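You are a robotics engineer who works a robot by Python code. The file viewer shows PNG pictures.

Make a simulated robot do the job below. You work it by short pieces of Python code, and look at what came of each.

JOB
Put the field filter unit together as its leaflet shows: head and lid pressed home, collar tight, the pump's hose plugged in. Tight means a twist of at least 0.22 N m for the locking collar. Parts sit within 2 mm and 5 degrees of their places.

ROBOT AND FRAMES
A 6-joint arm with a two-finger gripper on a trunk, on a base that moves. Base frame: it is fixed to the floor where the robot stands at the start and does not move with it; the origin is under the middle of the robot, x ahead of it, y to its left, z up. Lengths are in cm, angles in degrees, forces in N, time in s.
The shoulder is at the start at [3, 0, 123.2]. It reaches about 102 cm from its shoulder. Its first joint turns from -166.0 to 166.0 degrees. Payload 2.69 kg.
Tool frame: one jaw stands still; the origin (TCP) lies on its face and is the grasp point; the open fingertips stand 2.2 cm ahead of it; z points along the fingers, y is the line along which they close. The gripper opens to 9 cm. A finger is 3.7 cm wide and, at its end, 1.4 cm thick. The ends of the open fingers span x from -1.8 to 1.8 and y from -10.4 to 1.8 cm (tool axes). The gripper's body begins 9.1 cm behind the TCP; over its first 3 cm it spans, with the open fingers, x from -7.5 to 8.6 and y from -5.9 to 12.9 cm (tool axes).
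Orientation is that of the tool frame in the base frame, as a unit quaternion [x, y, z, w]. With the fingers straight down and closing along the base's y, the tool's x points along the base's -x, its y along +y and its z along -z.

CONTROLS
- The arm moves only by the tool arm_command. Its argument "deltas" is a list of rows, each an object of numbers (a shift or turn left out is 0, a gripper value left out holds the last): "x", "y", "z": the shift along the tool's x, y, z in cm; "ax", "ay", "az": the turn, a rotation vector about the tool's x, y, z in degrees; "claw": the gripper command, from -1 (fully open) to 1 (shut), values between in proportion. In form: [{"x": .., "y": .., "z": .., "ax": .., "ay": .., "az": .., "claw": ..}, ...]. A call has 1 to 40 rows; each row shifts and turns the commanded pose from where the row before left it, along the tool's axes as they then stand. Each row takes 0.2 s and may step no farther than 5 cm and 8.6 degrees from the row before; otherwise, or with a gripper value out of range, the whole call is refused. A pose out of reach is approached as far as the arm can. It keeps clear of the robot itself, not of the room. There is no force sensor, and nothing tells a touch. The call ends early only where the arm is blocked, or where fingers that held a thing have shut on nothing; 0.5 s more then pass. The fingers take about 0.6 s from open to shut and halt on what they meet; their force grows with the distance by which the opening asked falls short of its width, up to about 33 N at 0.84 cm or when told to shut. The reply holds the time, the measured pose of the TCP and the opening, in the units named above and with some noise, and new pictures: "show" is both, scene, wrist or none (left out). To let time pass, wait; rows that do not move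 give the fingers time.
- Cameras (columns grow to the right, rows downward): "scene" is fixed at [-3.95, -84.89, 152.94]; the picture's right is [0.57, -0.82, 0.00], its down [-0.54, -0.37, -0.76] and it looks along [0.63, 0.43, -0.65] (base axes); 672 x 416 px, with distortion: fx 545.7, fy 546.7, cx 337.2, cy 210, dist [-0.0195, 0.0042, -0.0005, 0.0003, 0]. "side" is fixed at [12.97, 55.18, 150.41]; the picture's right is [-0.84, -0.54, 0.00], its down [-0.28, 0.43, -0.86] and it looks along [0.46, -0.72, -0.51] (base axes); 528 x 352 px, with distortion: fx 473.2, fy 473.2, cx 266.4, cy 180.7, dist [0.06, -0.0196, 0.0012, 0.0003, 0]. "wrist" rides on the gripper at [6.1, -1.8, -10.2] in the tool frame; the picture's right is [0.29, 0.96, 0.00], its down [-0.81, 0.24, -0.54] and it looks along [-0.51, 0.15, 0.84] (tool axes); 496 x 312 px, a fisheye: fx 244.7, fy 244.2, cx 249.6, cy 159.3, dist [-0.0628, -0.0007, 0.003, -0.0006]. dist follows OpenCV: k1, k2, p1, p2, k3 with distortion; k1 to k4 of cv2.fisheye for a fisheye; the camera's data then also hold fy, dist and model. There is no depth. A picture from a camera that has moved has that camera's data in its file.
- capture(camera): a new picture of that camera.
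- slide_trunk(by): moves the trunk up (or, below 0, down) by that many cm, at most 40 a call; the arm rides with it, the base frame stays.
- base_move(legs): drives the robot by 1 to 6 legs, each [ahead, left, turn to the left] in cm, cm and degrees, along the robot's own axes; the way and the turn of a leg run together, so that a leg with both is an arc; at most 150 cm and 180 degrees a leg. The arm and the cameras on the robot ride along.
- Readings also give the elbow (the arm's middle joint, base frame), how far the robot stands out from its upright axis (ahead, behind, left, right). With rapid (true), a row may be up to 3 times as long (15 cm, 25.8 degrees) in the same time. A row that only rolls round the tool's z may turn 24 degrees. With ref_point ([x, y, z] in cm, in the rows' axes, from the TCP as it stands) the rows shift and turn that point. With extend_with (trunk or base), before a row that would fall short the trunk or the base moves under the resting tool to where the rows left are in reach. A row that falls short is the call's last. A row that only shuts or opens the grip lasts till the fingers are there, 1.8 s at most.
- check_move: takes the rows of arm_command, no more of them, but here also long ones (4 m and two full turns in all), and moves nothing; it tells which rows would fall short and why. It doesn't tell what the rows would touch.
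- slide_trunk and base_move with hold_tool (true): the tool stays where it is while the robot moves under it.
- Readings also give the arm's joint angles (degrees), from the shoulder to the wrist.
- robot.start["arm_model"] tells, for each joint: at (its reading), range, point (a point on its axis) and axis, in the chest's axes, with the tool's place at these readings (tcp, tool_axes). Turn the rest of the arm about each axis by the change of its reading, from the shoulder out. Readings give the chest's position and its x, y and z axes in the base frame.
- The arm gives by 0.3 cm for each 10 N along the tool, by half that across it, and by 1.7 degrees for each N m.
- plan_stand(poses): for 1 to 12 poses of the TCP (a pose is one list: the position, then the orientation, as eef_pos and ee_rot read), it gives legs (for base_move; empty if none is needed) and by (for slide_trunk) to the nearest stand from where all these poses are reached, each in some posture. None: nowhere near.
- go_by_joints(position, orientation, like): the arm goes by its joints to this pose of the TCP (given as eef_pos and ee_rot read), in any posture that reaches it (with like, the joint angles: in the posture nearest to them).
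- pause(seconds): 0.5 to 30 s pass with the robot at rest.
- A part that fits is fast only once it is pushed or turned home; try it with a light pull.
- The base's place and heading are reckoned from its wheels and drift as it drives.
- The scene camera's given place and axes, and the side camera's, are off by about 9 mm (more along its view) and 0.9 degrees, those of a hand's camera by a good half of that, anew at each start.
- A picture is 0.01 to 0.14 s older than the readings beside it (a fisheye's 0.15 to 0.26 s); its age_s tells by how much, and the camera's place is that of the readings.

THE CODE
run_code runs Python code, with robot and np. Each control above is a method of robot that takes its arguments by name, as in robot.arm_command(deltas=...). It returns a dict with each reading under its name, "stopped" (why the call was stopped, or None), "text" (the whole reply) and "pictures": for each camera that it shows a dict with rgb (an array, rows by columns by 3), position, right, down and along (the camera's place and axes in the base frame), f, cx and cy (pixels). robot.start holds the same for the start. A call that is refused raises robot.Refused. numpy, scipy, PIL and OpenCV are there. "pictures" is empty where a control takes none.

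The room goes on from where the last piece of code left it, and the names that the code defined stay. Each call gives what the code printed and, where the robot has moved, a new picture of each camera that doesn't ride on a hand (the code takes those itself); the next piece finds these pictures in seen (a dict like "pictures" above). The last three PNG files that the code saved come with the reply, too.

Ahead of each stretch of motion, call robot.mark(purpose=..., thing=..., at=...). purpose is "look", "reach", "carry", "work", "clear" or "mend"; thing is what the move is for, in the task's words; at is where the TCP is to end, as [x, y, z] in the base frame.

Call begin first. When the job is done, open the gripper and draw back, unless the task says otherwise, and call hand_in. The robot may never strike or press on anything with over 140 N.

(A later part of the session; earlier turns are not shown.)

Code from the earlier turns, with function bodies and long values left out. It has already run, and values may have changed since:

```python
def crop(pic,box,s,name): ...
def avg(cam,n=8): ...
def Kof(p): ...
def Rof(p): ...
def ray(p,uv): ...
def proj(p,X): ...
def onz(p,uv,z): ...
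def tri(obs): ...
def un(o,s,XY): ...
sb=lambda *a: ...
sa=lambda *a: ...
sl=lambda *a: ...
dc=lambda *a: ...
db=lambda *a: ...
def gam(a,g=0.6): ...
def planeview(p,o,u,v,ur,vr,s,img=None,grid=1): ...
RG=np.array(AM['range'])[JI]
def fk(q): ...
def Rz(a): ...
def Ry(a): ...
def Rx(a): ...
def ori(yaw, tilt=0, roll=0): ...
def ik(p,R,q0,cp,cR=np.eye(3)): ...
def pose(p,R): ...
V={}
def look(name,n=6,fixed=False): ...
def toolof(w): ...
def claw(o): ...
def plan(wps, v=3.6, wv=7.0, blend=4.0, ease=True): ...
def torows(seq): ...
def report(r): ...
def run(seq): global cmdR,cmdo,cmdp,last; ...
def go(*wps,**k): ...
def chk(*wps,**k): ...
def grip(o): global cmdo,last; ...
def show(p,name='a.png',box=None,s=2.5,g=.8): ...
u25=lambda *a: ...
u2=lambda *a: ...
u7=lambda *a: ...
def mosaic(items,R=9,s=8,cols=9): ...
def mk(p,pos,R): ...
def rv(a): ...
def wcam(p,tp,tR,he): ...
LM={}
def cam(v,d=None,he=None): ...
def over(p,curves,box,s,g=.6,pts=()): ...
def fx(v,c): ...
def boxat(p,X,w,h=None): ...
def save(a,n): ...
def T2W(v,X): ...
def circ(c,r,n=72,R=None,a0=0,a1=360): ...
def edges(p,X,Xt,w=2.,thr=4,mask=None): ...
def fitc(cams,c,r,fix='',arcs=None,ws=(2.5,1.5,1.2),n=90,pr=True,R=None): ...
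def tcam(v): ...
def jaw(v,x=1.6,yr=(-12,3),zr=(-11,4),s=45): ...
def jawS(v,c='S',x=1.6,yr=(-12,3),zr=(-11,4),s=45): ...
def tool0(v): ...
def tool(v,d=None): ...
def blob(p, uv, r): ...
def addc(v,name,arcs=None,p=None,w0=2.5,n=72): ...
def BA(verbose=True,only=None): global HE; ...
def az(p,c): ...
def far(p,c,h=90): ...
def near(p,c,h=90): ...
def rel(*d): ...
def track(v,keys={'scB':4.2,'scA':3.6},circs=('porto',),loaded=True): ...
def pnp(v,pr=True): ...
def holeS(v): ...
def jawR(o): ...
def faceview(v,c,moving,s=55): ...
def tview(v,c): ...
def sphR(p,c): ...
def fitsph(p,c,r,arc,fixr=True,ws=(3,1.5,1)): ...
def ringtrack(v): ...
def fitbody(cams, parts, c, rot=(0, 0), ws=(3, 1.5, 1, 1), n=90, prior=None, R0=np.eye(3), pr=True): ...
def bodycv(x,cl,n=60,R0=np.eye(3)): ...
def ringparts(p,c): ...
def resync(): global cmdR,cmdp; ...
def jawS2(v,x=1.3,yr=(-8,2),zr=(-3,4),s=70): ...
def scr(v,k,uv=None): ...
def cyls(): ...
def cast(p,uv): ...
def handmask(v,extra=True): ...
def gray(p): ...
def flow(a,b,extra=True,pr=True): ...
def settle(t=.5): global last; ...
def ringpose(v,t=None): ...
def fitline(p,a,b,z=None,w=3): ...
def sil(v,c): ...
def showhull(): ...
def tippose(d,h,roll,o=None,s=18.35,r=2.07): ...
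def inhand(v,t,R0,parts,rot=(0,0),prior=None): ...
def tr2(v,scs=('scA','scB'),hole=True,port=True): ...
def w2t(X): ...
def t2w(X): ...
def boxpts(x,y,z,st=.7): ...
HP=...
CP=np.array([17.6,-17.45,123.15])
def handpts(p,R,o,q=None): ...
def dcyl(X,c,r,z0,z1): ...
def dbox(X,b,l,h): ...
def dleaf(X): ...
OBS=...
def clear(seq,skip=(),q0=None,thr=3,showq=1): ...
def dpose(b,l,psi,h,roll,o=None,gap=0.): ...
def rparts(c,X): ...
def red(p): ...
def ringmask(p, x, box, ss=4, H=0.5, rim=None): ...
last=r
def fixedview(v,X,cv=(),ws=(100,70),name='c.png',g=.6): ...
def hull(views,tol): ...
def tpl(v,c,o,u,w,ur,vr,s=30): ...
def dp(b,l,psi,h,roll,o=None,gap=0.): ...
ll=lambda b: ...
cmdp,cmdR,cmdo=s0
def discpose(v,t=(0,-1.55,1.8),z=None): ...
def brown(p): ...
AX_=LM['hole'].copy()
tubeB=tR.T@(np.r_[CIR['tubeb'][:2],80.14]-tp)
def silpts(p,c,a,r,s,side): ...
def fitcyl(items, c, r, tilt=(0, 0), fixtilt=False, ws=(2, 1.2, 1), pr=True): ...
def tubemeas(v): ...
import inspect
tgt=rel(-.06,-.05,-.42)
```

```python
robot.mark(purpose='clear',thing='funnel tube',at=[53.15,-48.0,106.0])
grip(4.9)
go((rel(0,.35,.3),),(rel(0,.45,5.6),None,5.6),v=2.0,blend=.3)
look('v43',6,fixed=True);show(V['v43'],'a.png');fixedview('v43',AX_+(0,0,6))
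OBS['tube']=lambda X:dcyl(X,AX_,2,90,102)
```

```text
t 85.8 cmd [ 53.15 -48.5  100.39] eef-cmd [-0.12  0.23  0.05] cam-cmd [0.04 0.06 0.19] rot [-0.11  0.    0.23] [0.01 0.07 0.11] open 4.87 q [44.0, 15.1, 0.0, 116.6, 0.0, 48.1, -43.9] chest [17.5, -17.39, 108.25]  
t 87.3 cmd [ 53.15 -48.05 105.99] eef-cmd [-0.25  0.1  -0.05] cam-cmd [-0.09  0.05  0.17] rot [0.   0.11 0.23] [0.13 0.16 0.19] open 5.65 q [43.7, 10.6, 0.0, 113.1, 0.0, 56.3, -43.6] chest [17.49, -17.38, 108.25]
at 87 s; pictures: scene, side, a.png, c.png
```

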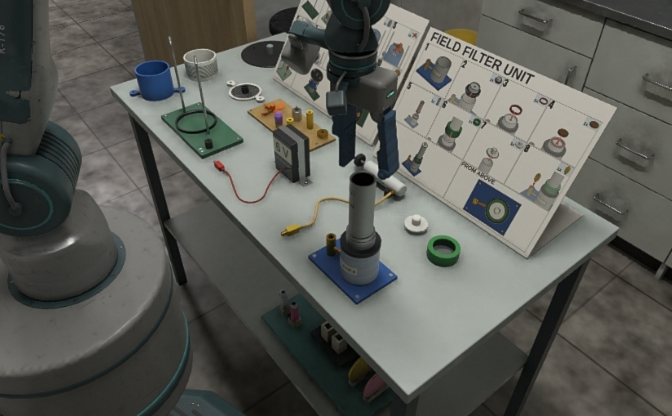

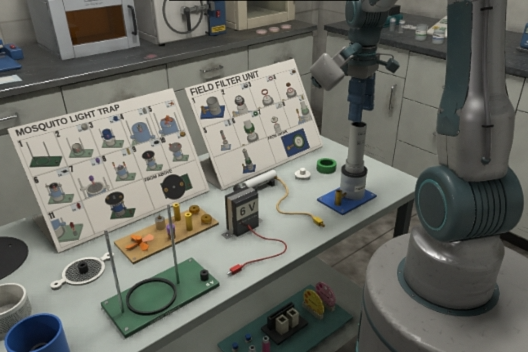

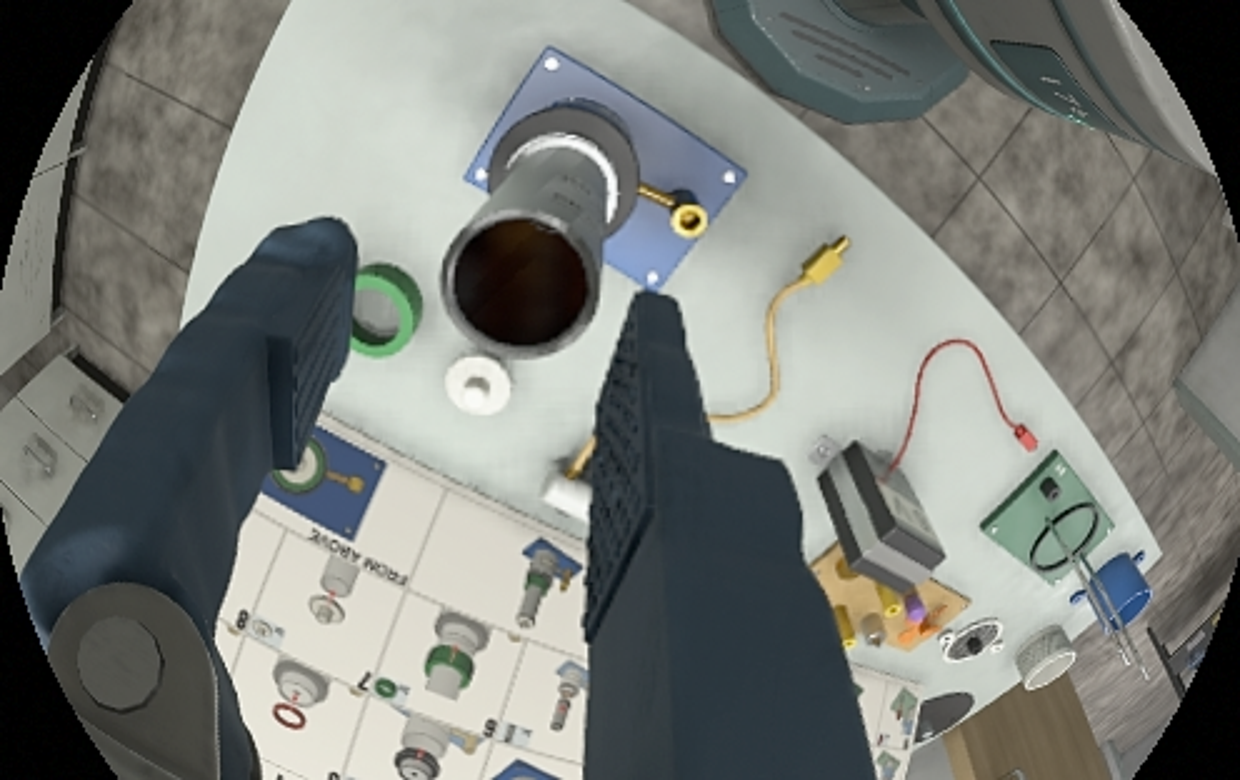

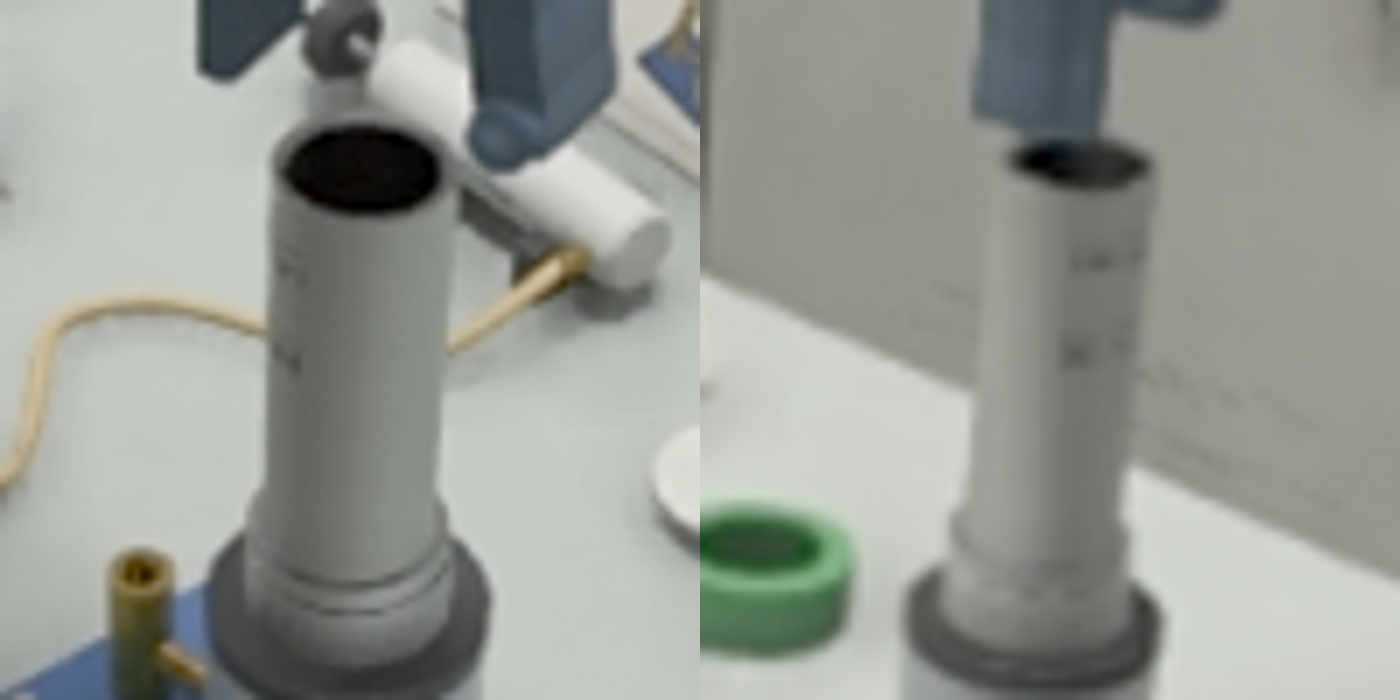

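```python
v='v43';look(v,8,fixed=True)
tr2(v,scs=('scA','scB','scC','scD'),hole=False);c=cam(v);s,d=fx(v,'S'),fx(v,'D')
x=fitcyl([(s,(1.5,10),(1.5,8.5)),(d,(1.3,10),(1.5,10))],AX_+(0,0,.4),2.0)
TT=fitc([c,s,d],AX_+(0,0.05,11.5),1.72)
TT2=fitc([c],TT[:3],2.0,fix='z');TT3=fitc([c],TT[:3],1.72,fix='z')
y=fitc([c],AX_+(0,0,.93),2.4,fix='zr',arcs=[(80,260)]);hf=fitc([c],AX_-(0,0,2.1),3.53,fix='zr',arcs=[(90,260)])
print(AX_)
CC=fitc([c,s,d],(65.86,-60.59,82.54),2.07)
save(np.hstack([over(c,[circ(TT[:3],1.72),circ(TT[:3],2.0),circ(y[:3],2.4)],(165,30,285,150),6),over(c,[circ(CC[:3],2.07),circ(CC[:3],2.95)],(120,95,210,185),8)]),'a.png')
print({k:(v.min(0),v.max(0)) for k,v in HP.items()})
```

```text
v43 tool [ 53.05 -47.93 106.09] -cmd [-0.1   0.13  0.1 ] [0.08 0.11 0.21] d [ 0.07  0.05  0.04  0.02 -0.03 -0.  ] maxres 0.9
cyl [-0.04  0.08] lean x,y [0.47 0.4 ] r [2.03 2.04] mad 0.11
fit [ 53.008 -50.325 101.85    1.741] mad 0.3 n [90, 90, 90]
fit [ 53.089 -50.318 101.85    2.049] mad 0.17 n [87]
fit [ 53.033 -50.315 101.85    1.725] mad 0.19 n [90]
fit [ 52.9   -50.391  91.309   2.4  ] mad 0.25 n [44]
fit [ 53.081 -50.415  88.279   3.53 ] mad 0.16 n [32]
[ 53.05  -50.495  90.379]
fit [ 65.918 -60.539  82.526   2.061] mad 0.18 n [81, 90, 90]
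{'fix': (array([-1.85,  0.  , -9.  ]), array([1.85, 2.3 , 2.2 ])), 'body': (array([ -2.5,  -6. , -13.8]), array([ 2.5,  2.6, -9. ])), 'cam': (array([  2.5,  -3.6, -14. ]), array([  8.7,   0. , -10. ])), 'att': (array([ -8.,   3., -19.]), array([ 3., 13., -8.])), 'flange': (array([ -3.7,  -3.7, -20. ]), array([  3.7,   3.7, -14. ])), 'box': (array([ -4.6,  -1.7, -12.7]), array([-2.3,  1.7, -9.1]))}
at 87 s; pictures: a.png
```

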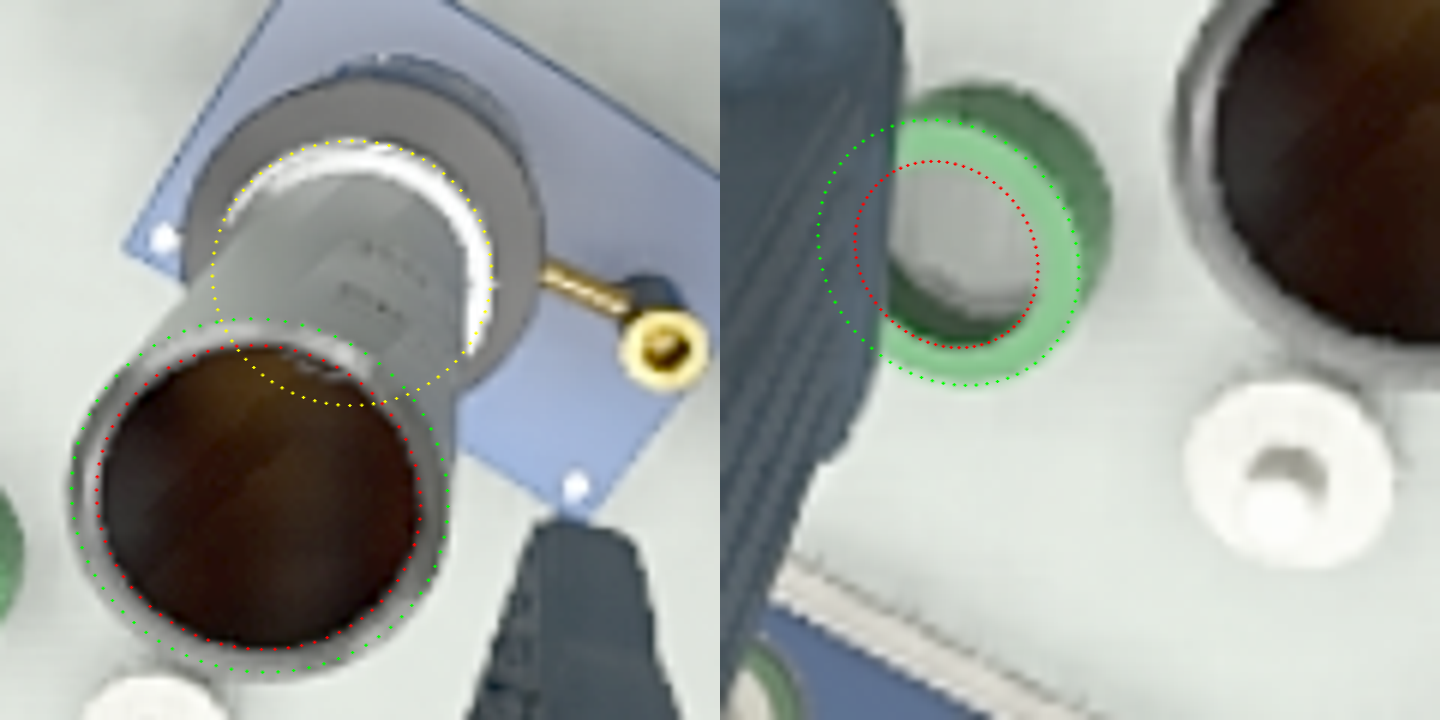

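```python
GC=np.array([-.8,-2.95,.85])
def cpose(P,yaw,o=None,g=None,tilt=-45):
    R=ori(yaw,tilt);return (np.array(P,float)-R@(GC if g is None else g),R,o)
COL=np.array([65.89,-60.56,81.72])
print(CP,last['chest position'])
for yaw in (40,55,70,85,100):
    print('yaw',yaw)
    seq=plan([cpose(COL+(0,0,14),yaw*.8,6.8,tilt=-36),cpose(COL+(0,0,5),yaw,6.8),cpose(COL,yaw,6.8)])
    Q=clear(seq,skip=('collar',))
q0=Q[-1]
for h in (104,91):
  seq=[cpose(np.r_[AX_[:2],h],y,5.9) for y in np.arange(110,-215,-5)]
  Q=clear(seq,q0=q0,thr=5)
print(np.c_[np.arange(110,-215,-5),Q.round(0)][::3])
```

```text
[ 17.6  -17.45 108.15] [17.49, -17.38, 108.25]
yaw 40
  n 13 close: {'fix/tube': (-0.35, 2), 'jaw/tube': (2.89, 0), 'fix/table': (0.07, 12), 'jaw/table': (0.75, 12), 'fix/lid': (2.29, 12), 'box/pump': (2.88, 12)}
  qend [ 29.  59.  81. -45.  68. -40.] min [ 29.  13.  80. -45.  57. -49.] max [ 43.  59. 111.  -2.  75. -40.] maxstep [2. 5. 5. 5. 3. 2.]
yaw 55
  n 14 close: {'fix/tube': (-0.6, 2), 'jaw/tube': (2.9, 0), 'fix/table': (0.07, 13), 'att/cup': (2.77, 13), 'jaw/table': (0.75, 13), 'fix/lid': (2.96, 13)}
  qend [ 28.  54.  91. -56.  57. -41.] min [ 28.  13.  87. -56.  57. -54.] max [ 43.  54. 111.  -2.  67. -41.] maxstep [2. 4. 3. 6. 3. 4.]
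yaw 70
  n 15 close: {'fix/tube': (-0.45, 2), 'jaw/tube': (2.91, 0), 'att/tube': (-0.3, 14), 'att/cup': (-1.46, 14), 'att/boss': (-0.59, 14), 'fix/table': (0.07, 14), 'att/port': (0.74, 14), 'jaw/table': (0.75, 14)}
  qend [ 29.  51. 101. -71.  48. -39.] min [ 29.  12.  94. -71.  48. -60.] max [ 43.  51. 111.  -2.  60. -39.] maxstep [2. 3. 3. 9. 4. 7.]
yaw 85
  n 17 close: {'fix/tube': (-0.65, 3), 'jaw/tube': (2.91, 0), 'att/tube': (-1.9, 13), 'att/boss': (-2.34, 16), 'att/cup': (-3.31, 16), 'fix/table': (0.07, 16), 'att/port': (1.05, 16), 'jaw/table': (0.75, 16), 'jaw/lid': (2.34, 16)}
  qend [ 31.  48. 109. -90.  39. -34.] min [ 31.  12.  99. -90.  39. -65.] max [ 43.  48. 112.  -2.  57. -34.] maxstep [ 1.  3.  4. 13.  5.  9.]
yaw 100
  n 19 close: {'fix/tube': (-0.58, 3), 'jaw/tube': (2.91, 0), 'att/tube': (-1.94, 18), 'att/cup': (-2.69, 18), 'att/boss': (-1.88, 18), 'flange/tube': (2.25, 18), 'wrist/tube': (1.24, 17), 'fore/tube': (2.61, 18), 'fix/table': (0.07, 18), 'body/cup': (2.28, 18), 'box/cup': (2.75, 18), 'jaw/lid': (1.55, 18), 'jaw/table': (0.75, 18), 'body/boss': (2.91, 18), 'flange/cup': (2.75, 18), 'flange/boss': (2.43, 18)}
  qend [  35.   46.  115. -115.   34.  -25.] min [  34.   12.  104. -115.   32.  -71.] max [ 43.  46. 116.  -2.  56. -25.] maxstep [ 1.  3.  4. 18.  5. 13.]
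  n 65 close: {'fix/tube': (1.09, 64), 'jaw/tube': (1.59, 64)}
  qend [ 60.   2. 139.  96.  20.  62.] min [ 25.  -0.  79. -94.  20. -62.] max [ 68.  40. 142.  96. 106.  64.] maxstep [3. 2. 3. 6. 5. 3.]
  n 65 close: {'fix/cup': (0.58, 64), 'fix/boss': (0.48, 0), 'fix/tube': (0.95, 0), 'body/tube': (2.64, 64), 'cam/tube': (1.69, 0), 'jaw/cup': (1.17, 0), 'jaw/boss': (0.43, 0), 'jaw/tube': (0.55, 0), 'fix/port': (4.9, 25)}
  qend [ 59.  22. 144. 141.  33.  13.] min [  25.   21.   83. -139.   33.  -31.] max [ 68.  50. 146. 141.  92.  37.] maxstep [ 3.  1.  3. 10.  3.  4.]
[[ 110.   38.   21.  146. -139.   35.  -12.]
 [  95.   31.   23.  142. -111.   38.  -20.]
 [  80.   27.   25.  137.  -87.   43.  -27.]
 [  65.   25.   28.  129.  -69.   49.  -30.]
 [  50.   25.   32.  122.  -54.   57.  -31.]
 [  35.   26.   35.  114.  -43.   65.  -30.]
 [  20.   28.   39.  106.  -33.   72.  -27.]
 [   5.   31.   42.   99.  -25.   79.  -22.]
 [ -10.   34.   45.   92.  -17.   85.  -16.]
 [ -25.   38.   48.   87.   -9.   89.   -9.]
 [ -40.   42.   49.   84.   -1.   92.   -1.]
 [ -55.   46.   50.   83.    7.   92.    7.]
 [ -70.   50.   49.   84.   14.   90.   15.]
 [ -85.   54.   48.   87.   22.   86.   22.]
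 [-100.   58.   45.   92.   29.   80.   28.]
 [-115.   61.   43.   98.   37.   74.   33.]
 [-130.   64.   39.  105.   45.   66.   36.]
 [-145.   66.   36.  113.   55.   58.   37.]
 [-160.   67.   32.  121.   68.   50.   37.]
 [-175.   67.   28.  129.   84.   43.   33.]
 [-190.   66.   25.  136.  105.   37.   26.]
 [-205.   61.   23.  142.  131.   34.   16.]]
at 87 s; pictures: none, as the robot has not moved
```

```python
pre=cpose(COL+(0,0,3.6),50,7.0,g=np.array([-.8,-3.4,.85]))
seq=plan([((62,-55,105.5),ori(17,-15),6.4),pre],blend=5)
Q=clear(seq)
print(robot.check_move(deltas=torows(seq))['text'])
```

```text
n 11 close: {'fix/tube': (1.71, 0), 'fix/collar': (1.32, 10), 'jaw/collar': (2.13, 10)}
  qend [ 28.  52.  90. -51.  62. -43.] min [ 28.  14.  87. -51.  59. -50.] max [ 43.  52. 109.  -2.  72. -43.] maxstep [2. 6. 8. 6. 5. 2.]
every row is in reach
at 87 s; pictures: scene, side
```

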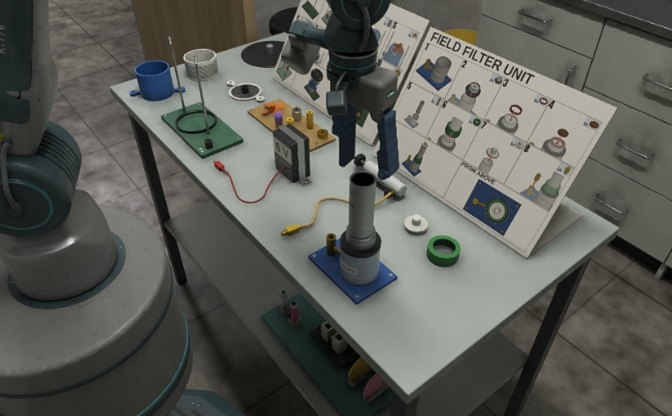

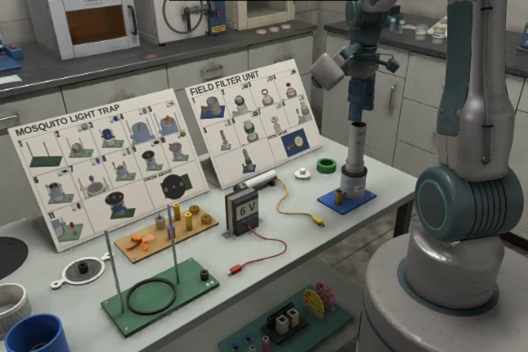

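```python
seq=plan([((62.5,-55,107),ori(17,-15),6.4),pre],blend=5,v=3.2,wv=6)
Q=clear(seq,thr=5)
robot.mark(purpose='reach',thing='locking collar',at=list(map(float,cpose(COL,50)[0])))
run(seq);settle();look('v44',8,fixed=True);show(V['v44'],'a.png');fixedview('v44',COL+(0,0,2))
```

```text
n 13 close: {'fix/tube': (1.92, 0), 'jaw/tube': (3.56, 0), 'fix/collar': (1.32, 12), 'fix/table': (3.67, 12), 'jaw/collar': (2.13, 12), 'att/cup': (4.54, 12), 'jaw/table': (4.37, 12)}
  qend [ 28.  52.  90. -51.  62. -43.] min [ 28.  13.  85. -51.  59. -50.] max [ 43.  52. 109.  -2.  74. -43.] maxstep [2. 5. 7. 5. 5. 2.]
t 90.4 cmd [ 63.31 -58.35  86.49] eef-cmd [0.09 0.13 0.07] cam-cmd [0.03 0.13 0.15] rot [-0.17 -0.09 -0.12] [-0.2  -0.11 -0.29] open 7.04 q [27.9, 51.2, 0.0, 90.6, -51.3, 62.5, -42.4] chest [17.75, -17.41, 108.11]  
t 90.9 cmd [ 63.31 -58.35  86.49] eef-cmd [0.08 0.14 0.07] cam-cmd [0.01 0.14 0.15] rot [-0.17 -0.09 -0.12] [-0.15 -0.14 -0.32] open 7.04 q [27.9, 51.2, 0.0, 90.6, -51.2, 62.4, -42.4] chest [17.75, -17.41, 108.11]
at 91 s; pictures: scene, side, a.png, c.png
```

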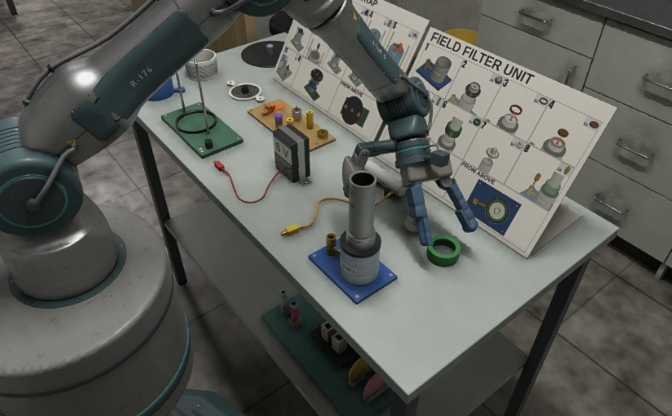

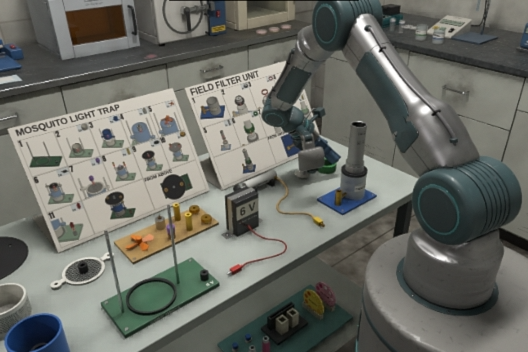

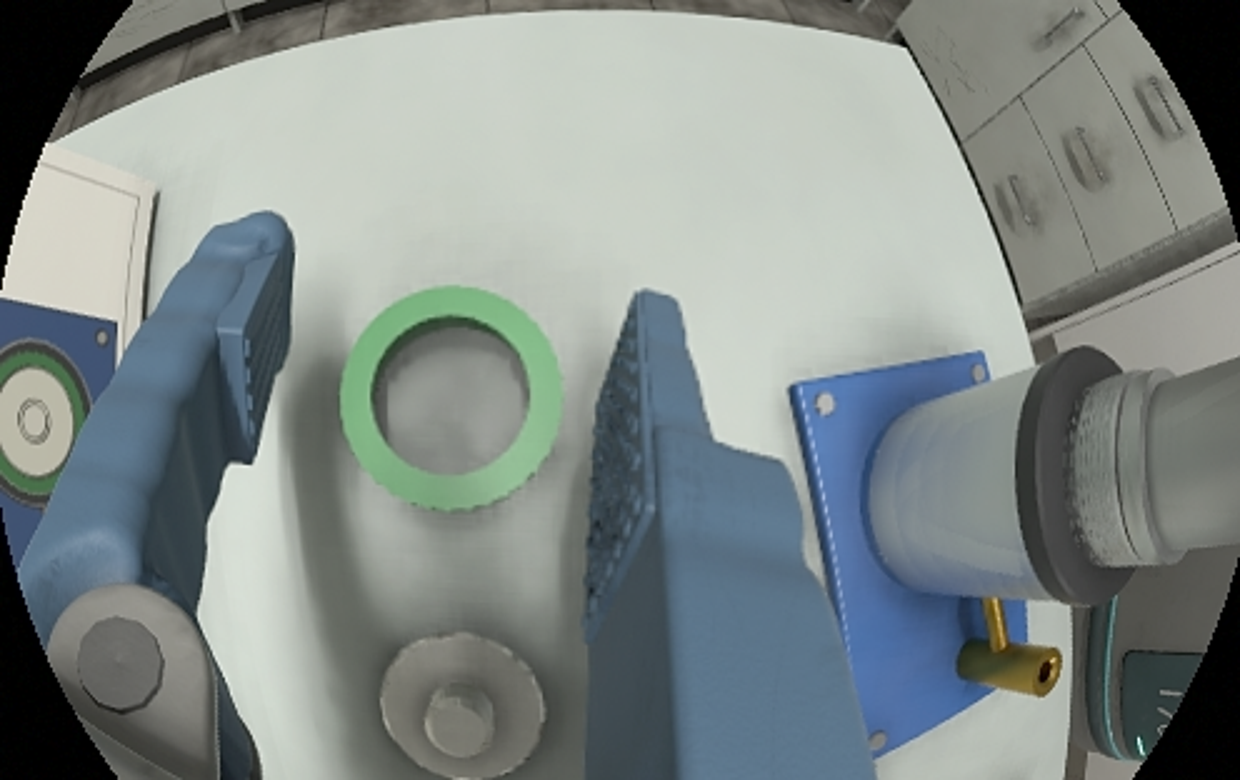

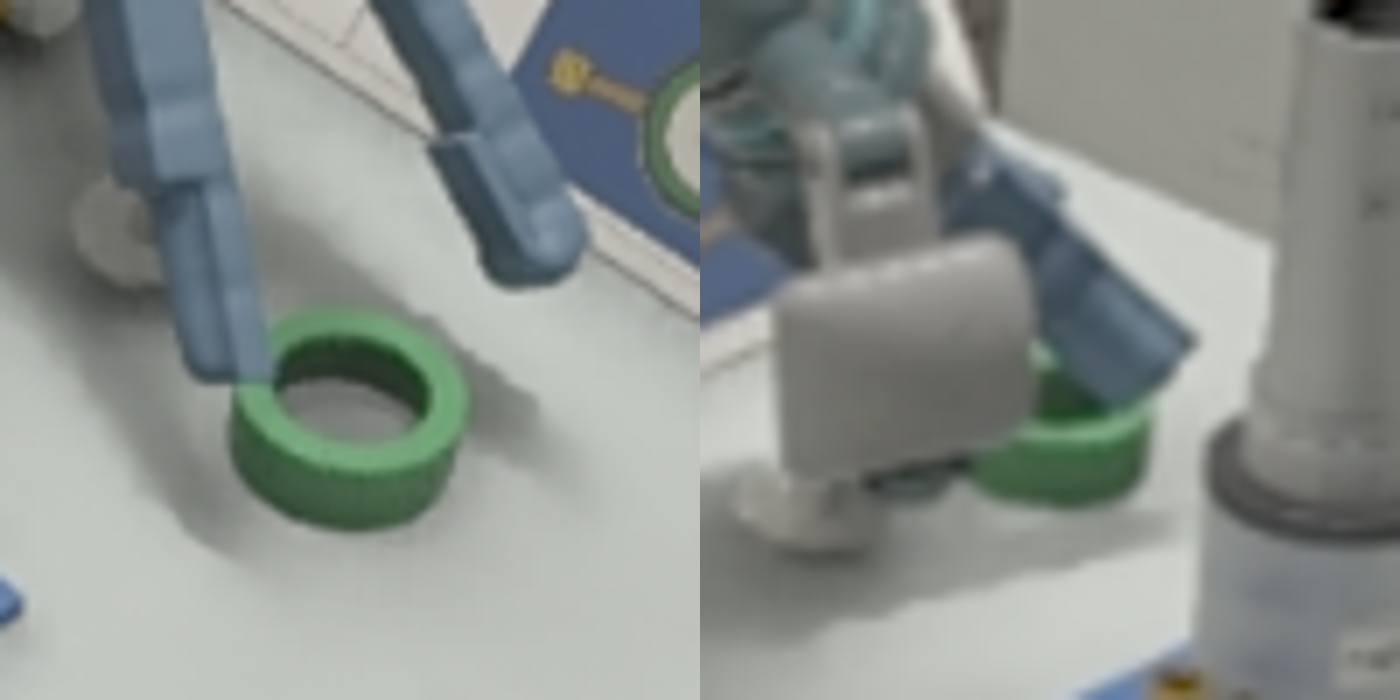

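```python
v='v44';print({k:LM[k].round(2) for k in LM if k.startswith('sc')})
c=cam(v)
for k in ('scA','scB','scC','scD'): print(k,proj(c,LM[k])*2.5)
print(tool(v)[0]-cmdp)
s,d=fx(v,'S'),fx(v,'D')
a=fitc([c],CC[:3],2.07,fix='z');b=fitc([c],CC[:3],2.95,fix='z');a2=fitc([c,s],CC[:3],2.07);b2=fitc([c,s],CC[:3],2.95)
l1=fitc([c],LM['lid'],.85,fix='z');l2=fitc([c],LM['lid']-(0,0,1.4),2.35,fix='z',arcs=[(120,400)]);print(LM['lid'])
save(np.hstack([over(c,[circ(a[:3],a[3]),circ(b[:3],b[3])],(125,100,240,215),6),over(c,[circ(l1[:3],l1[3]),circ(l2[:3],l2[3])],(145,243,225,312),10)]),'a.png')
show(V[v],'b.png',(390,125,496,255),8)
```

```text
{'scB': array([ 48.12, -53.26,  80.98]), 'scA': array([ 51.65, -41.53,  80.98]), 'scC': array([ 55.6 , -55.48,  80.98]), 'scD': array([ 59.13, -43.81,  80.99])}
scA [[1017.883  660.758]]
scB [[978.205 373.95 ]]
scC [[824.61  406.776]]
scD [[876.171 743.267]]
[0.031 0.093 0.075]
fit [ 65.905 -60.589  82.526   2.086] mad 0.08 n [90]
fit [ 65.91  -60.589  82.526   2.935] mad 0.19 n [90]
fit [ 65.902 -60.584  82.539   2.082] mad 0.17 n [90, 90]
fit [ 65.91  -60.588  82.521   2.939] mad 0.18 n [90, 89]
fit [ 69.83  -52.794  82.545   0.9  ] mad 0.16 n [86]
fit [ 69.803 -52.843  81.145   2.334] mad 0.29 n [64]
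[ 69.884 -52.737  82.545]
at 91 s; pictures: a.png, b.png
```

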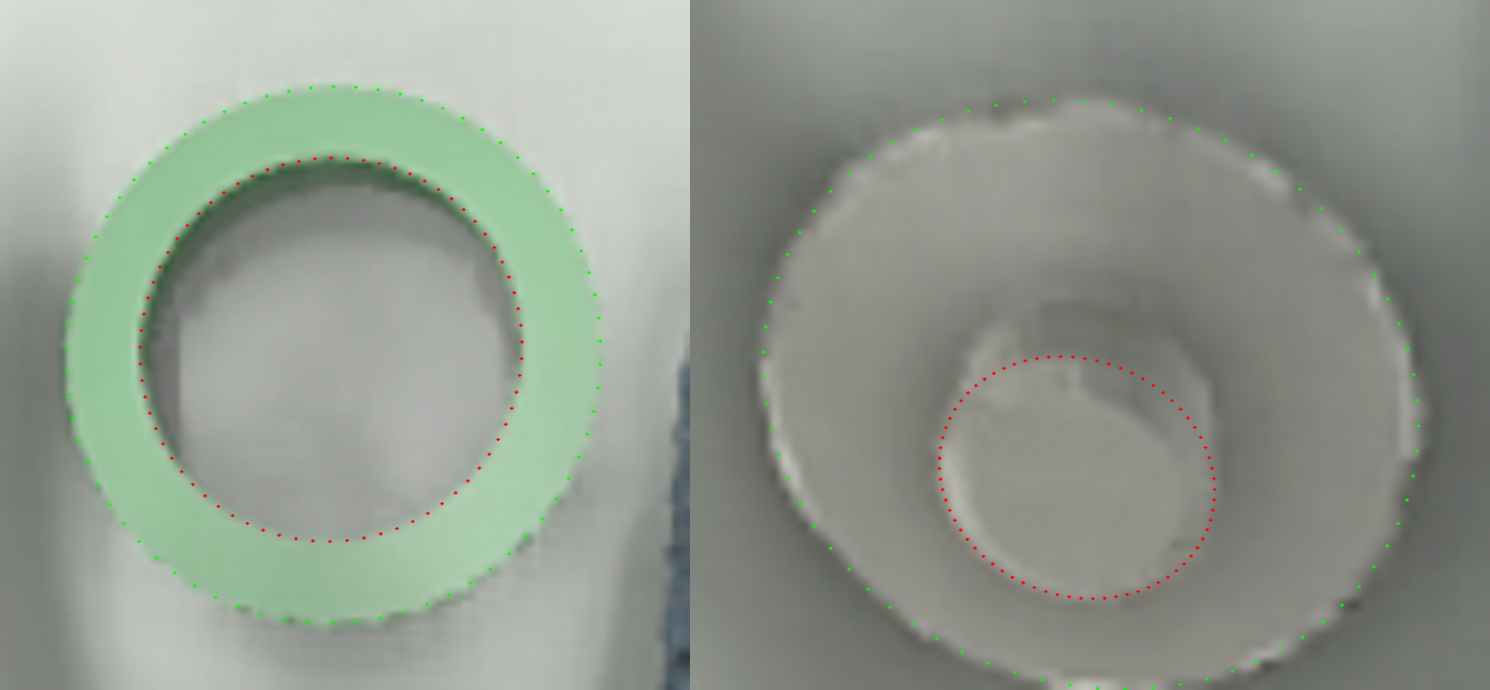

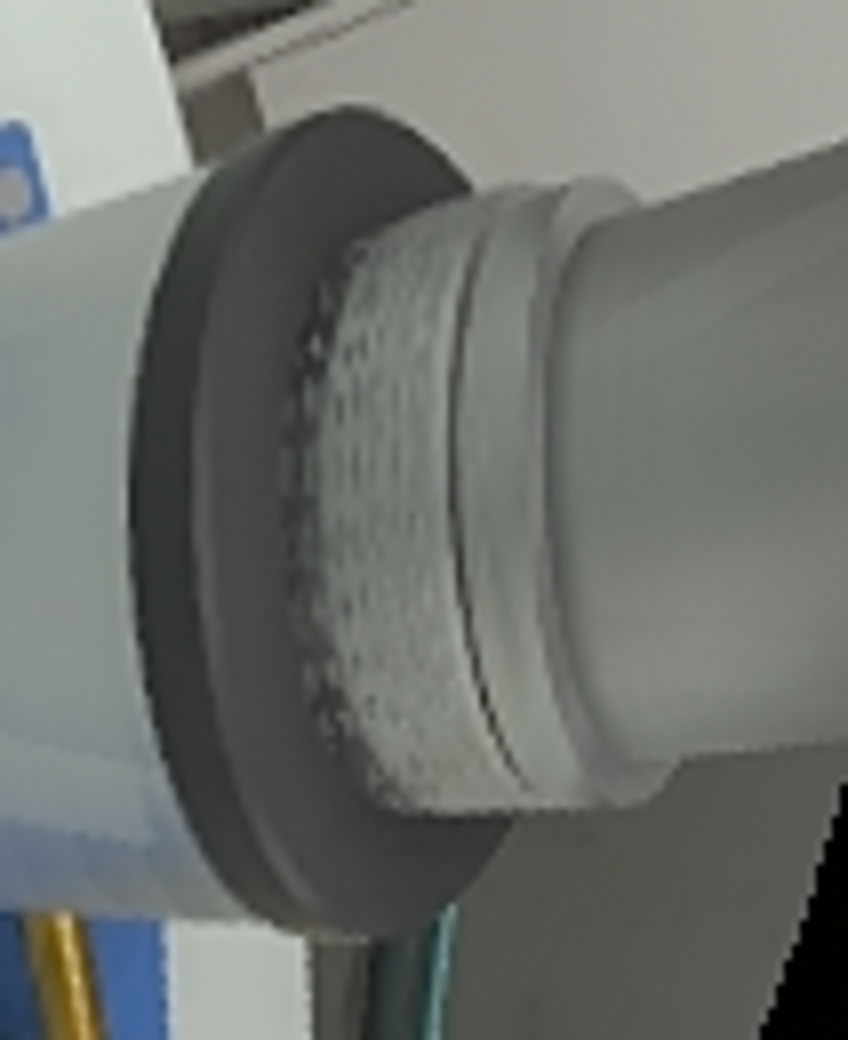

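```python
COL=np.array([65.905,-60.587,81.72]);off=np.array([.03,.09,.07])
go(cpose(COL-off+(0,0,1.2),50,6.9,g=np.array([-.8,-3.3,.85])),cpose(COL-off,50,6.6,g=np.array([-.8,-3.06,.85])),v=1.4,blend=.5)
settle();look('v45',8,fixed=True);v='v45';c=cam(v);tp,tR=tool(v)
a=fitc([c],CC[:3],2.085,fix='r');print(tp-cmdp,tR.T@(a[:3]-(0,0,.81)-tp))
show(V['v45'],'a.png');fixedview('v45',COL+(0,0,1),ws=(70,50))
```

```text
t 92.0 cmd [ 63.55 -58.68  82.82] eef-cmd [-0.05  0.31  0.11] cam-cmd [0.22 0.26 0.16] rot [-0.23  0.09  0.28] [-0.1   0.07  0.11] open 6.56 q [28.0, 55.4, 0.0, 89.0, -52.6, 60.8, -40.5] chest [17.77, -17.42, 108.11]  
t 92.5 cmd [ 63.55 -58.68  82.82] eef-cmd [-0.08  0.31  0.12] cam-cmd [0.19 0.26 0.17] rot [-0.09  0.04  0.26] [-0.08  0.03  0.11] open 6.56 q [28.1, 55.3, 0.0, 89.0, -52.6, 60.8, -40.5] chest [17.76, -17.41, 108.11]  
fit [ 65.919 -60.535  82.507   2.085] mad 0.09 n [90]
[0.036 0.19  0.098] [-0.809 -3.096  0.915]
at 93 s; pictures: scene, side, a.png, c.png
```

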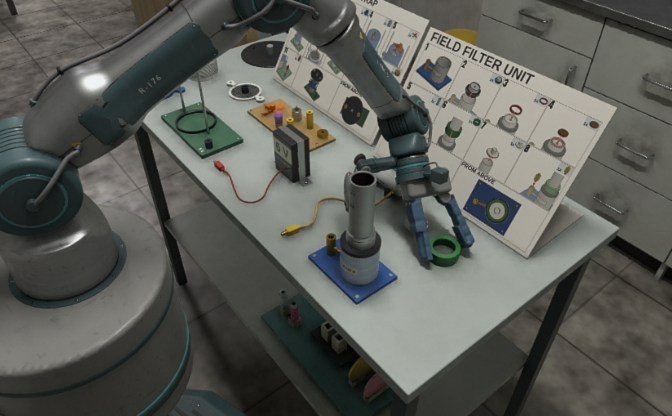

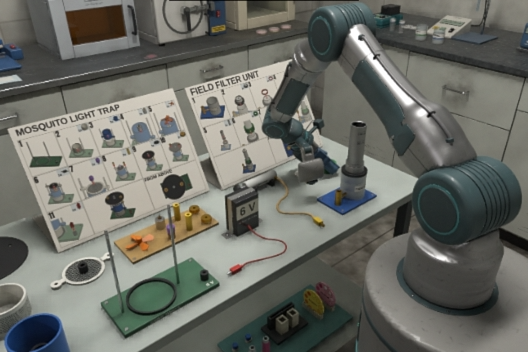

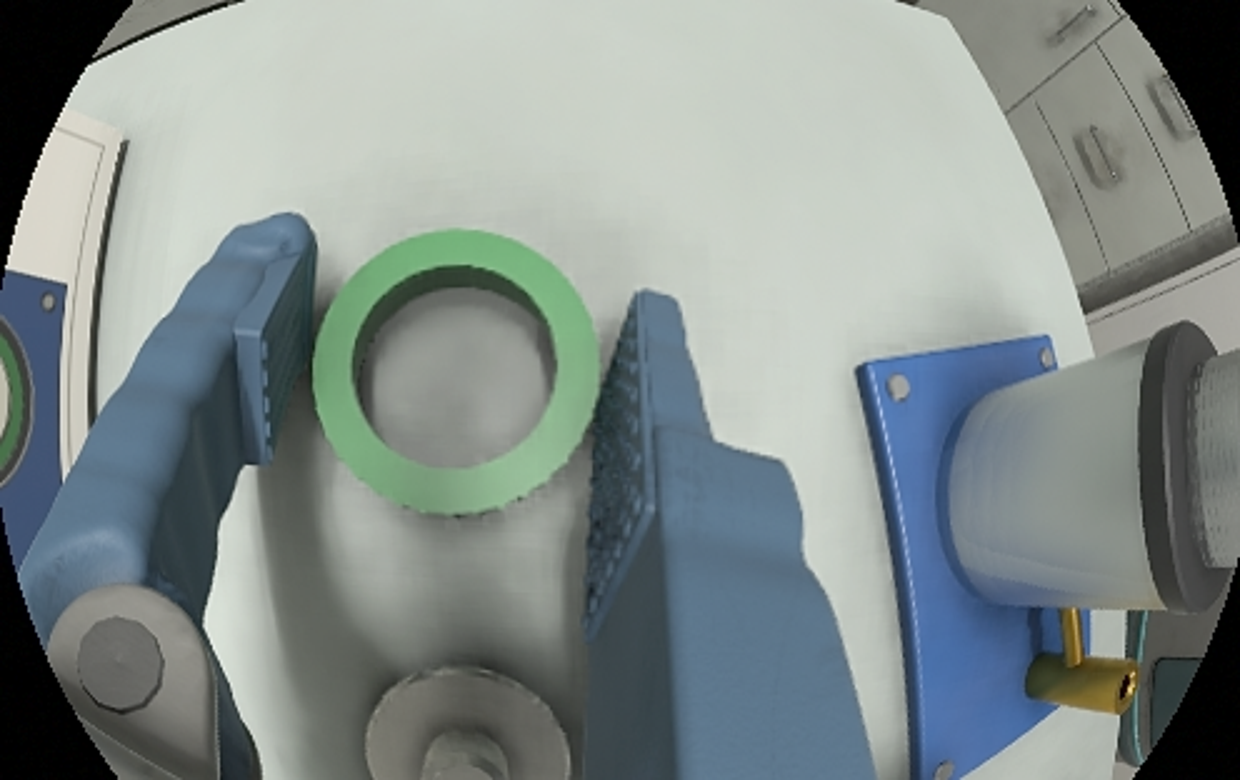

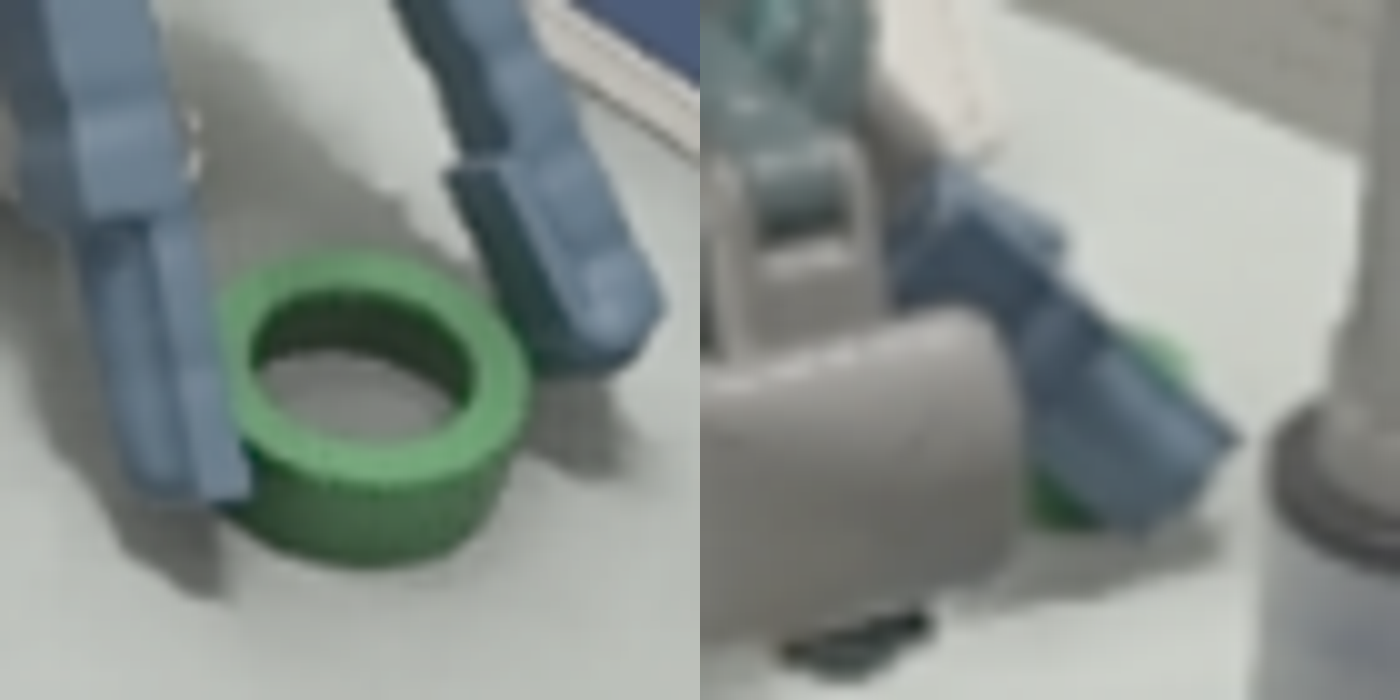

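```python
run([(cmdp,cmdR,6.2),(cmdp,cmdR,5.8),(cmdp,cmdR,5.3),(cmdp,cmdR,0.)])
settle();look('v46',8,fixed=True);v='v46';c=cam(v);tp,tR=tool(v)
x=fitbody([c,fx(v,'S')],[[(2.085,0,(0,360)),(2.935,0,(0,360))],[(2.085,0,(0,360)),(2.94,-2.4,(160,280))]],CC[:3]);print(tp-cmdp,tR.T@(x[:3]-(0,0,.81)-tp))
show(V[v],'a.png');fixedview(v,COL+(0,0,1),ws=(70,50))
```

```text
t 93.7 cmd [ 63.55 -58.68  82.82] eef-cmd [-0.08  0.32  0.16] cam-cmd [0.2  0.27 0.21] rot [-0.06  0.12  0.06] [-0.09  0.02  0.05] open 5.81 q [28.0, 55.3, 0.0, 89.0, -52.5, 60.8, -40.5] chest [17.73, -17.4, 108.11]  
t 94.2 cmd [ 63.55 -58.68  82.82] eef-cmd [-0.06  0.32  0.16] cam-cmd [0.21 0.27 0.21] rot [-0.06  0.12  0.06] [-0.09  0.01  0.05] open 5.81 q [28.0, 55.4, 0.0, 88.9, -52.5, 60.8, -40.6] chest [17.73, -17.4, 108.11]  
body [ 65.78 -60.31  82.49   0.3    0.75] mad 0.12 287
[0.049 0.197 0.124] [-0.89  -2.844  0.891]
at 94 s; pictures: scene, side, a.png, c.png
```

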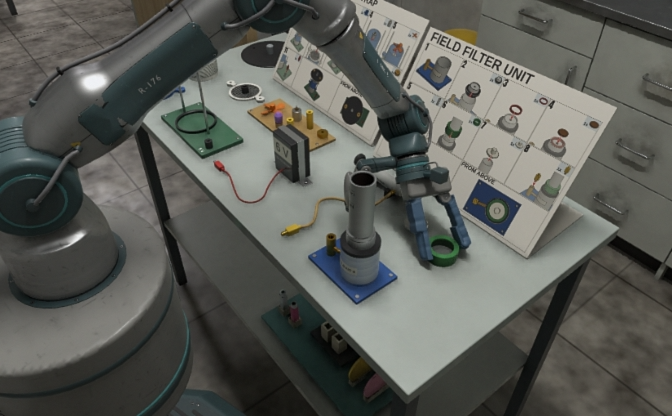

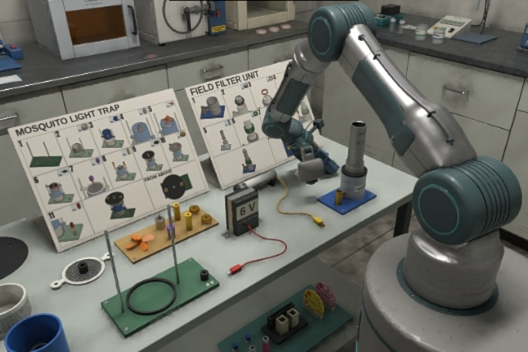

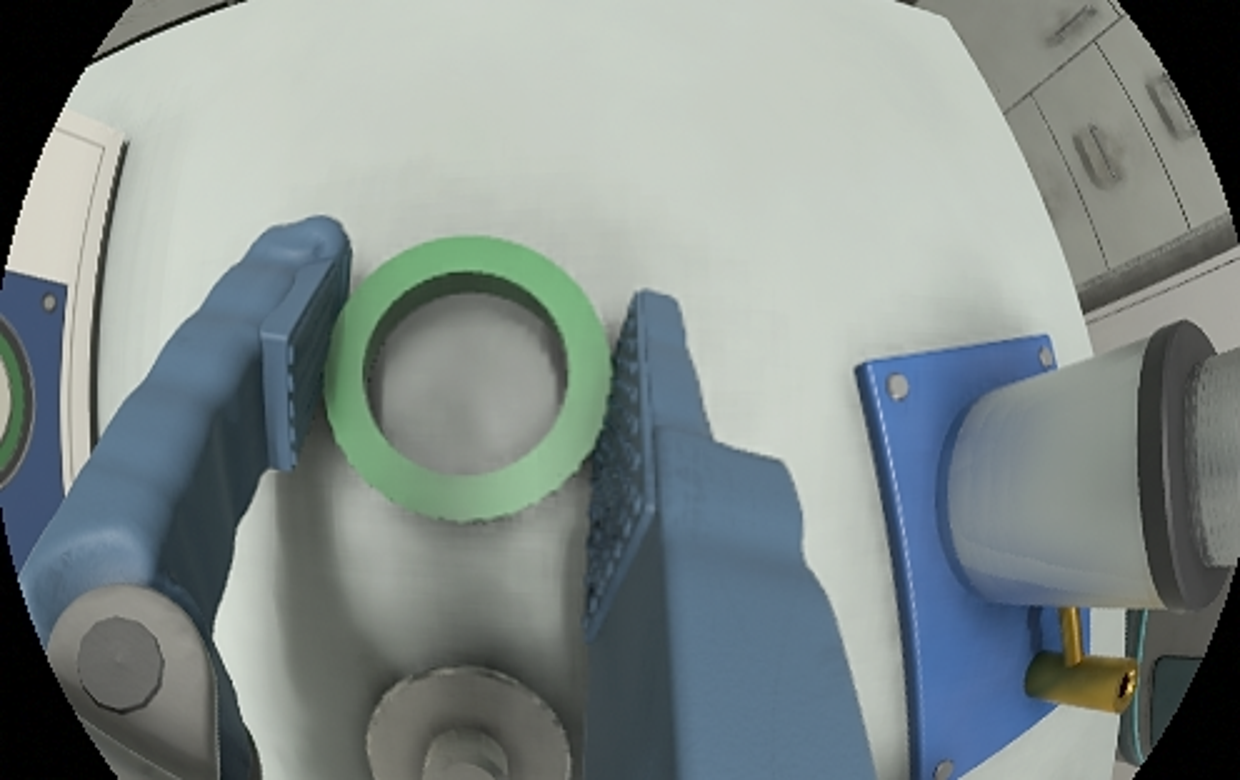

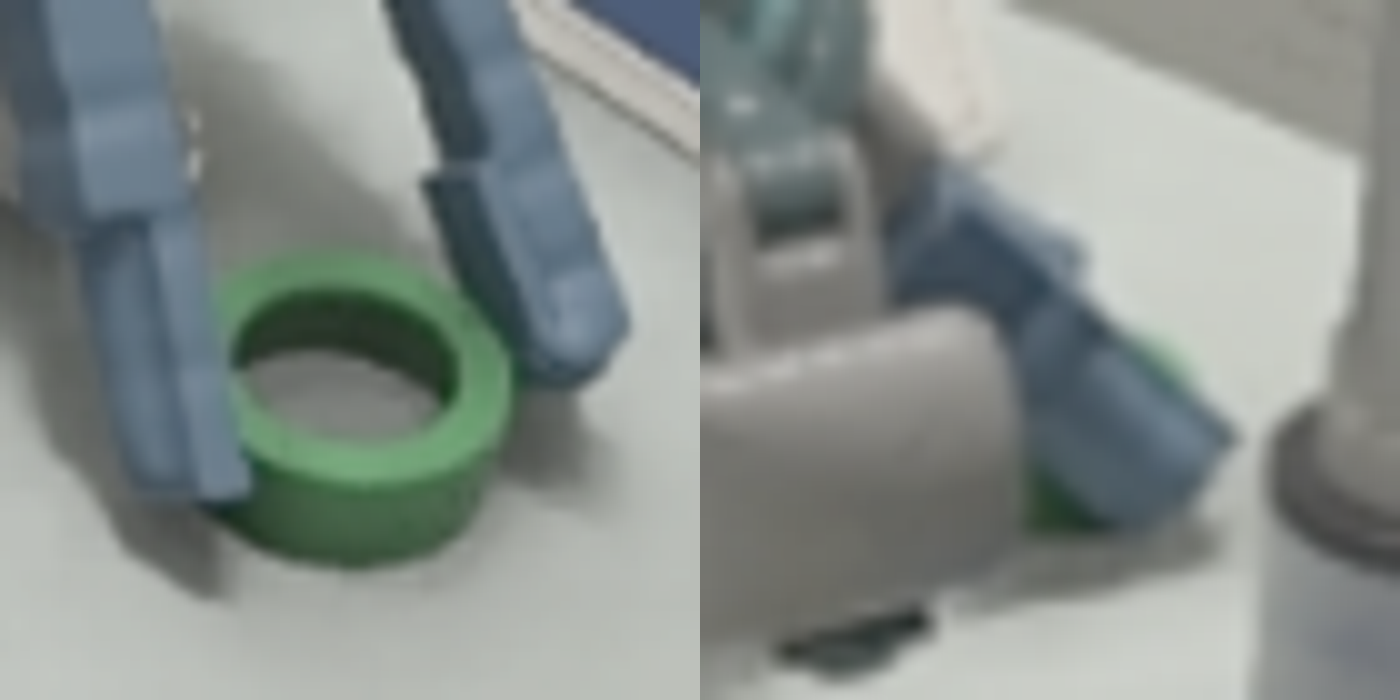

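```python
a=fitc([c],x[:3],2.085,fix='r');colT=tR.T@(a[:3]-tp);colA=tR.T@np.array([0,0,1.]);print(colT,colA)
def kpose(T,yaw,o=None):  # T: collar top centre
    R=ori(yaw,-45)@KR;return (np.array(T,float)-R@colT,R,o)
KR=np.eye(3)
TT=np.array([53.03,-50.33,101.85])
top0=a[:3].copy()
wps=[kpose(top0+(0,0,4),50),kpose((64.5,-59.5,105.5),56),kpose(TT+(2.5,-2,5.5),95),kpose(TT+(0,0,3.9),112)]
seq=plan(wps,v=3.2,wv=6,blend=4);Q=clear(seq,skip=('collar',),thr=4)
print([round(float(dcyl(circ(p+R@(colT-2.4*colA),2.95),AX_,2,90,101.9).min()),1) for p,R,o in seq])
print(robot.check_move(deltas=torows(seq))['text'])
```

```text
fit [ 65.773 -60.317  82.484   2.085] mad 0.17 n [90]
[-0.316 -2.839  0.33 ] [ 0.708  0.    -0.706]
  n 18 close: {'fix/lid': (3.79, 0), 'fix/table': (1.59, 0), 'jaw/lid': (3.79, 0), 'jaw/table': (2.67, 0), 'fix/tube': (1.72, 17), 'jaw/tube': (2.6, 17)}
  qend [ 39.  -2. 141. -91.  20. -67.] min [ 28.  -2.  89. -91.  20. -70.] max [ 39.  54. 141. -49.  69. -42.] maxstep [2. 4. 6. 7. 6. 3.]
[14.0, 12.3, 11.0, 10.6, 10.3, 10.1, 9.8, 9.0, 7.8, 6.2, 4.7, 3.4, 2.7, 2.8, 2.6, 2.1, 1.8, 1.6]
every row is in reach
at 94 s; pictures: scene, side
```

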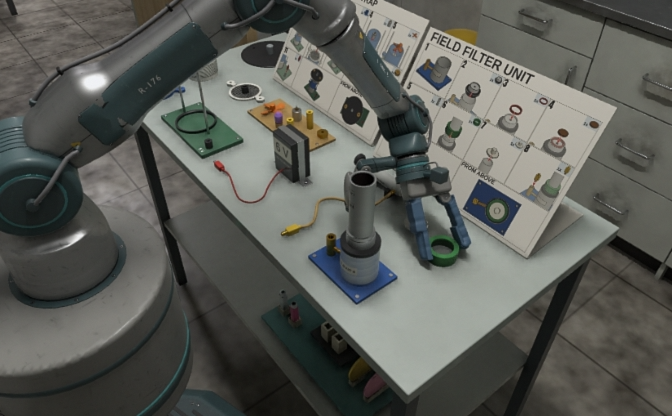

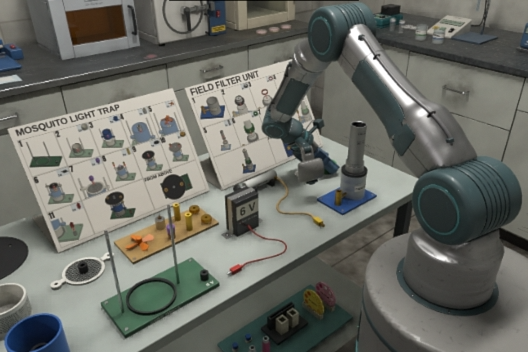

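```python
B_=np.r_[AX_[:2],91.9]
s2=wps+[kpose(B_+(0,0,7),112),kpose(B_,112)]+[kpose(B_,y) for y in np.arange(100,-231,-10)]
print(len(s2));print(robot.check_move(deltas=torows([(p,R,0.) for p,R,o in s2]))['text']);print(RG)
```

```text
40
would fall short: row 40 (row 40: joint 3, 4 at its end (1 is at the shoulder); short by 0.4 cm and 8.0 degrees; the last pose is in reach with the trunk moved by -10.0 cm; with extend_with the robot looks for a place from which the rows are in reach)
[[-164.  164.]
 [ -84.  118.]
 [   2.  147.]
 [-164.  164.]
 [-115.  115.]
 [-172.  172.]]
at 94 s; pictures: scene, side
```

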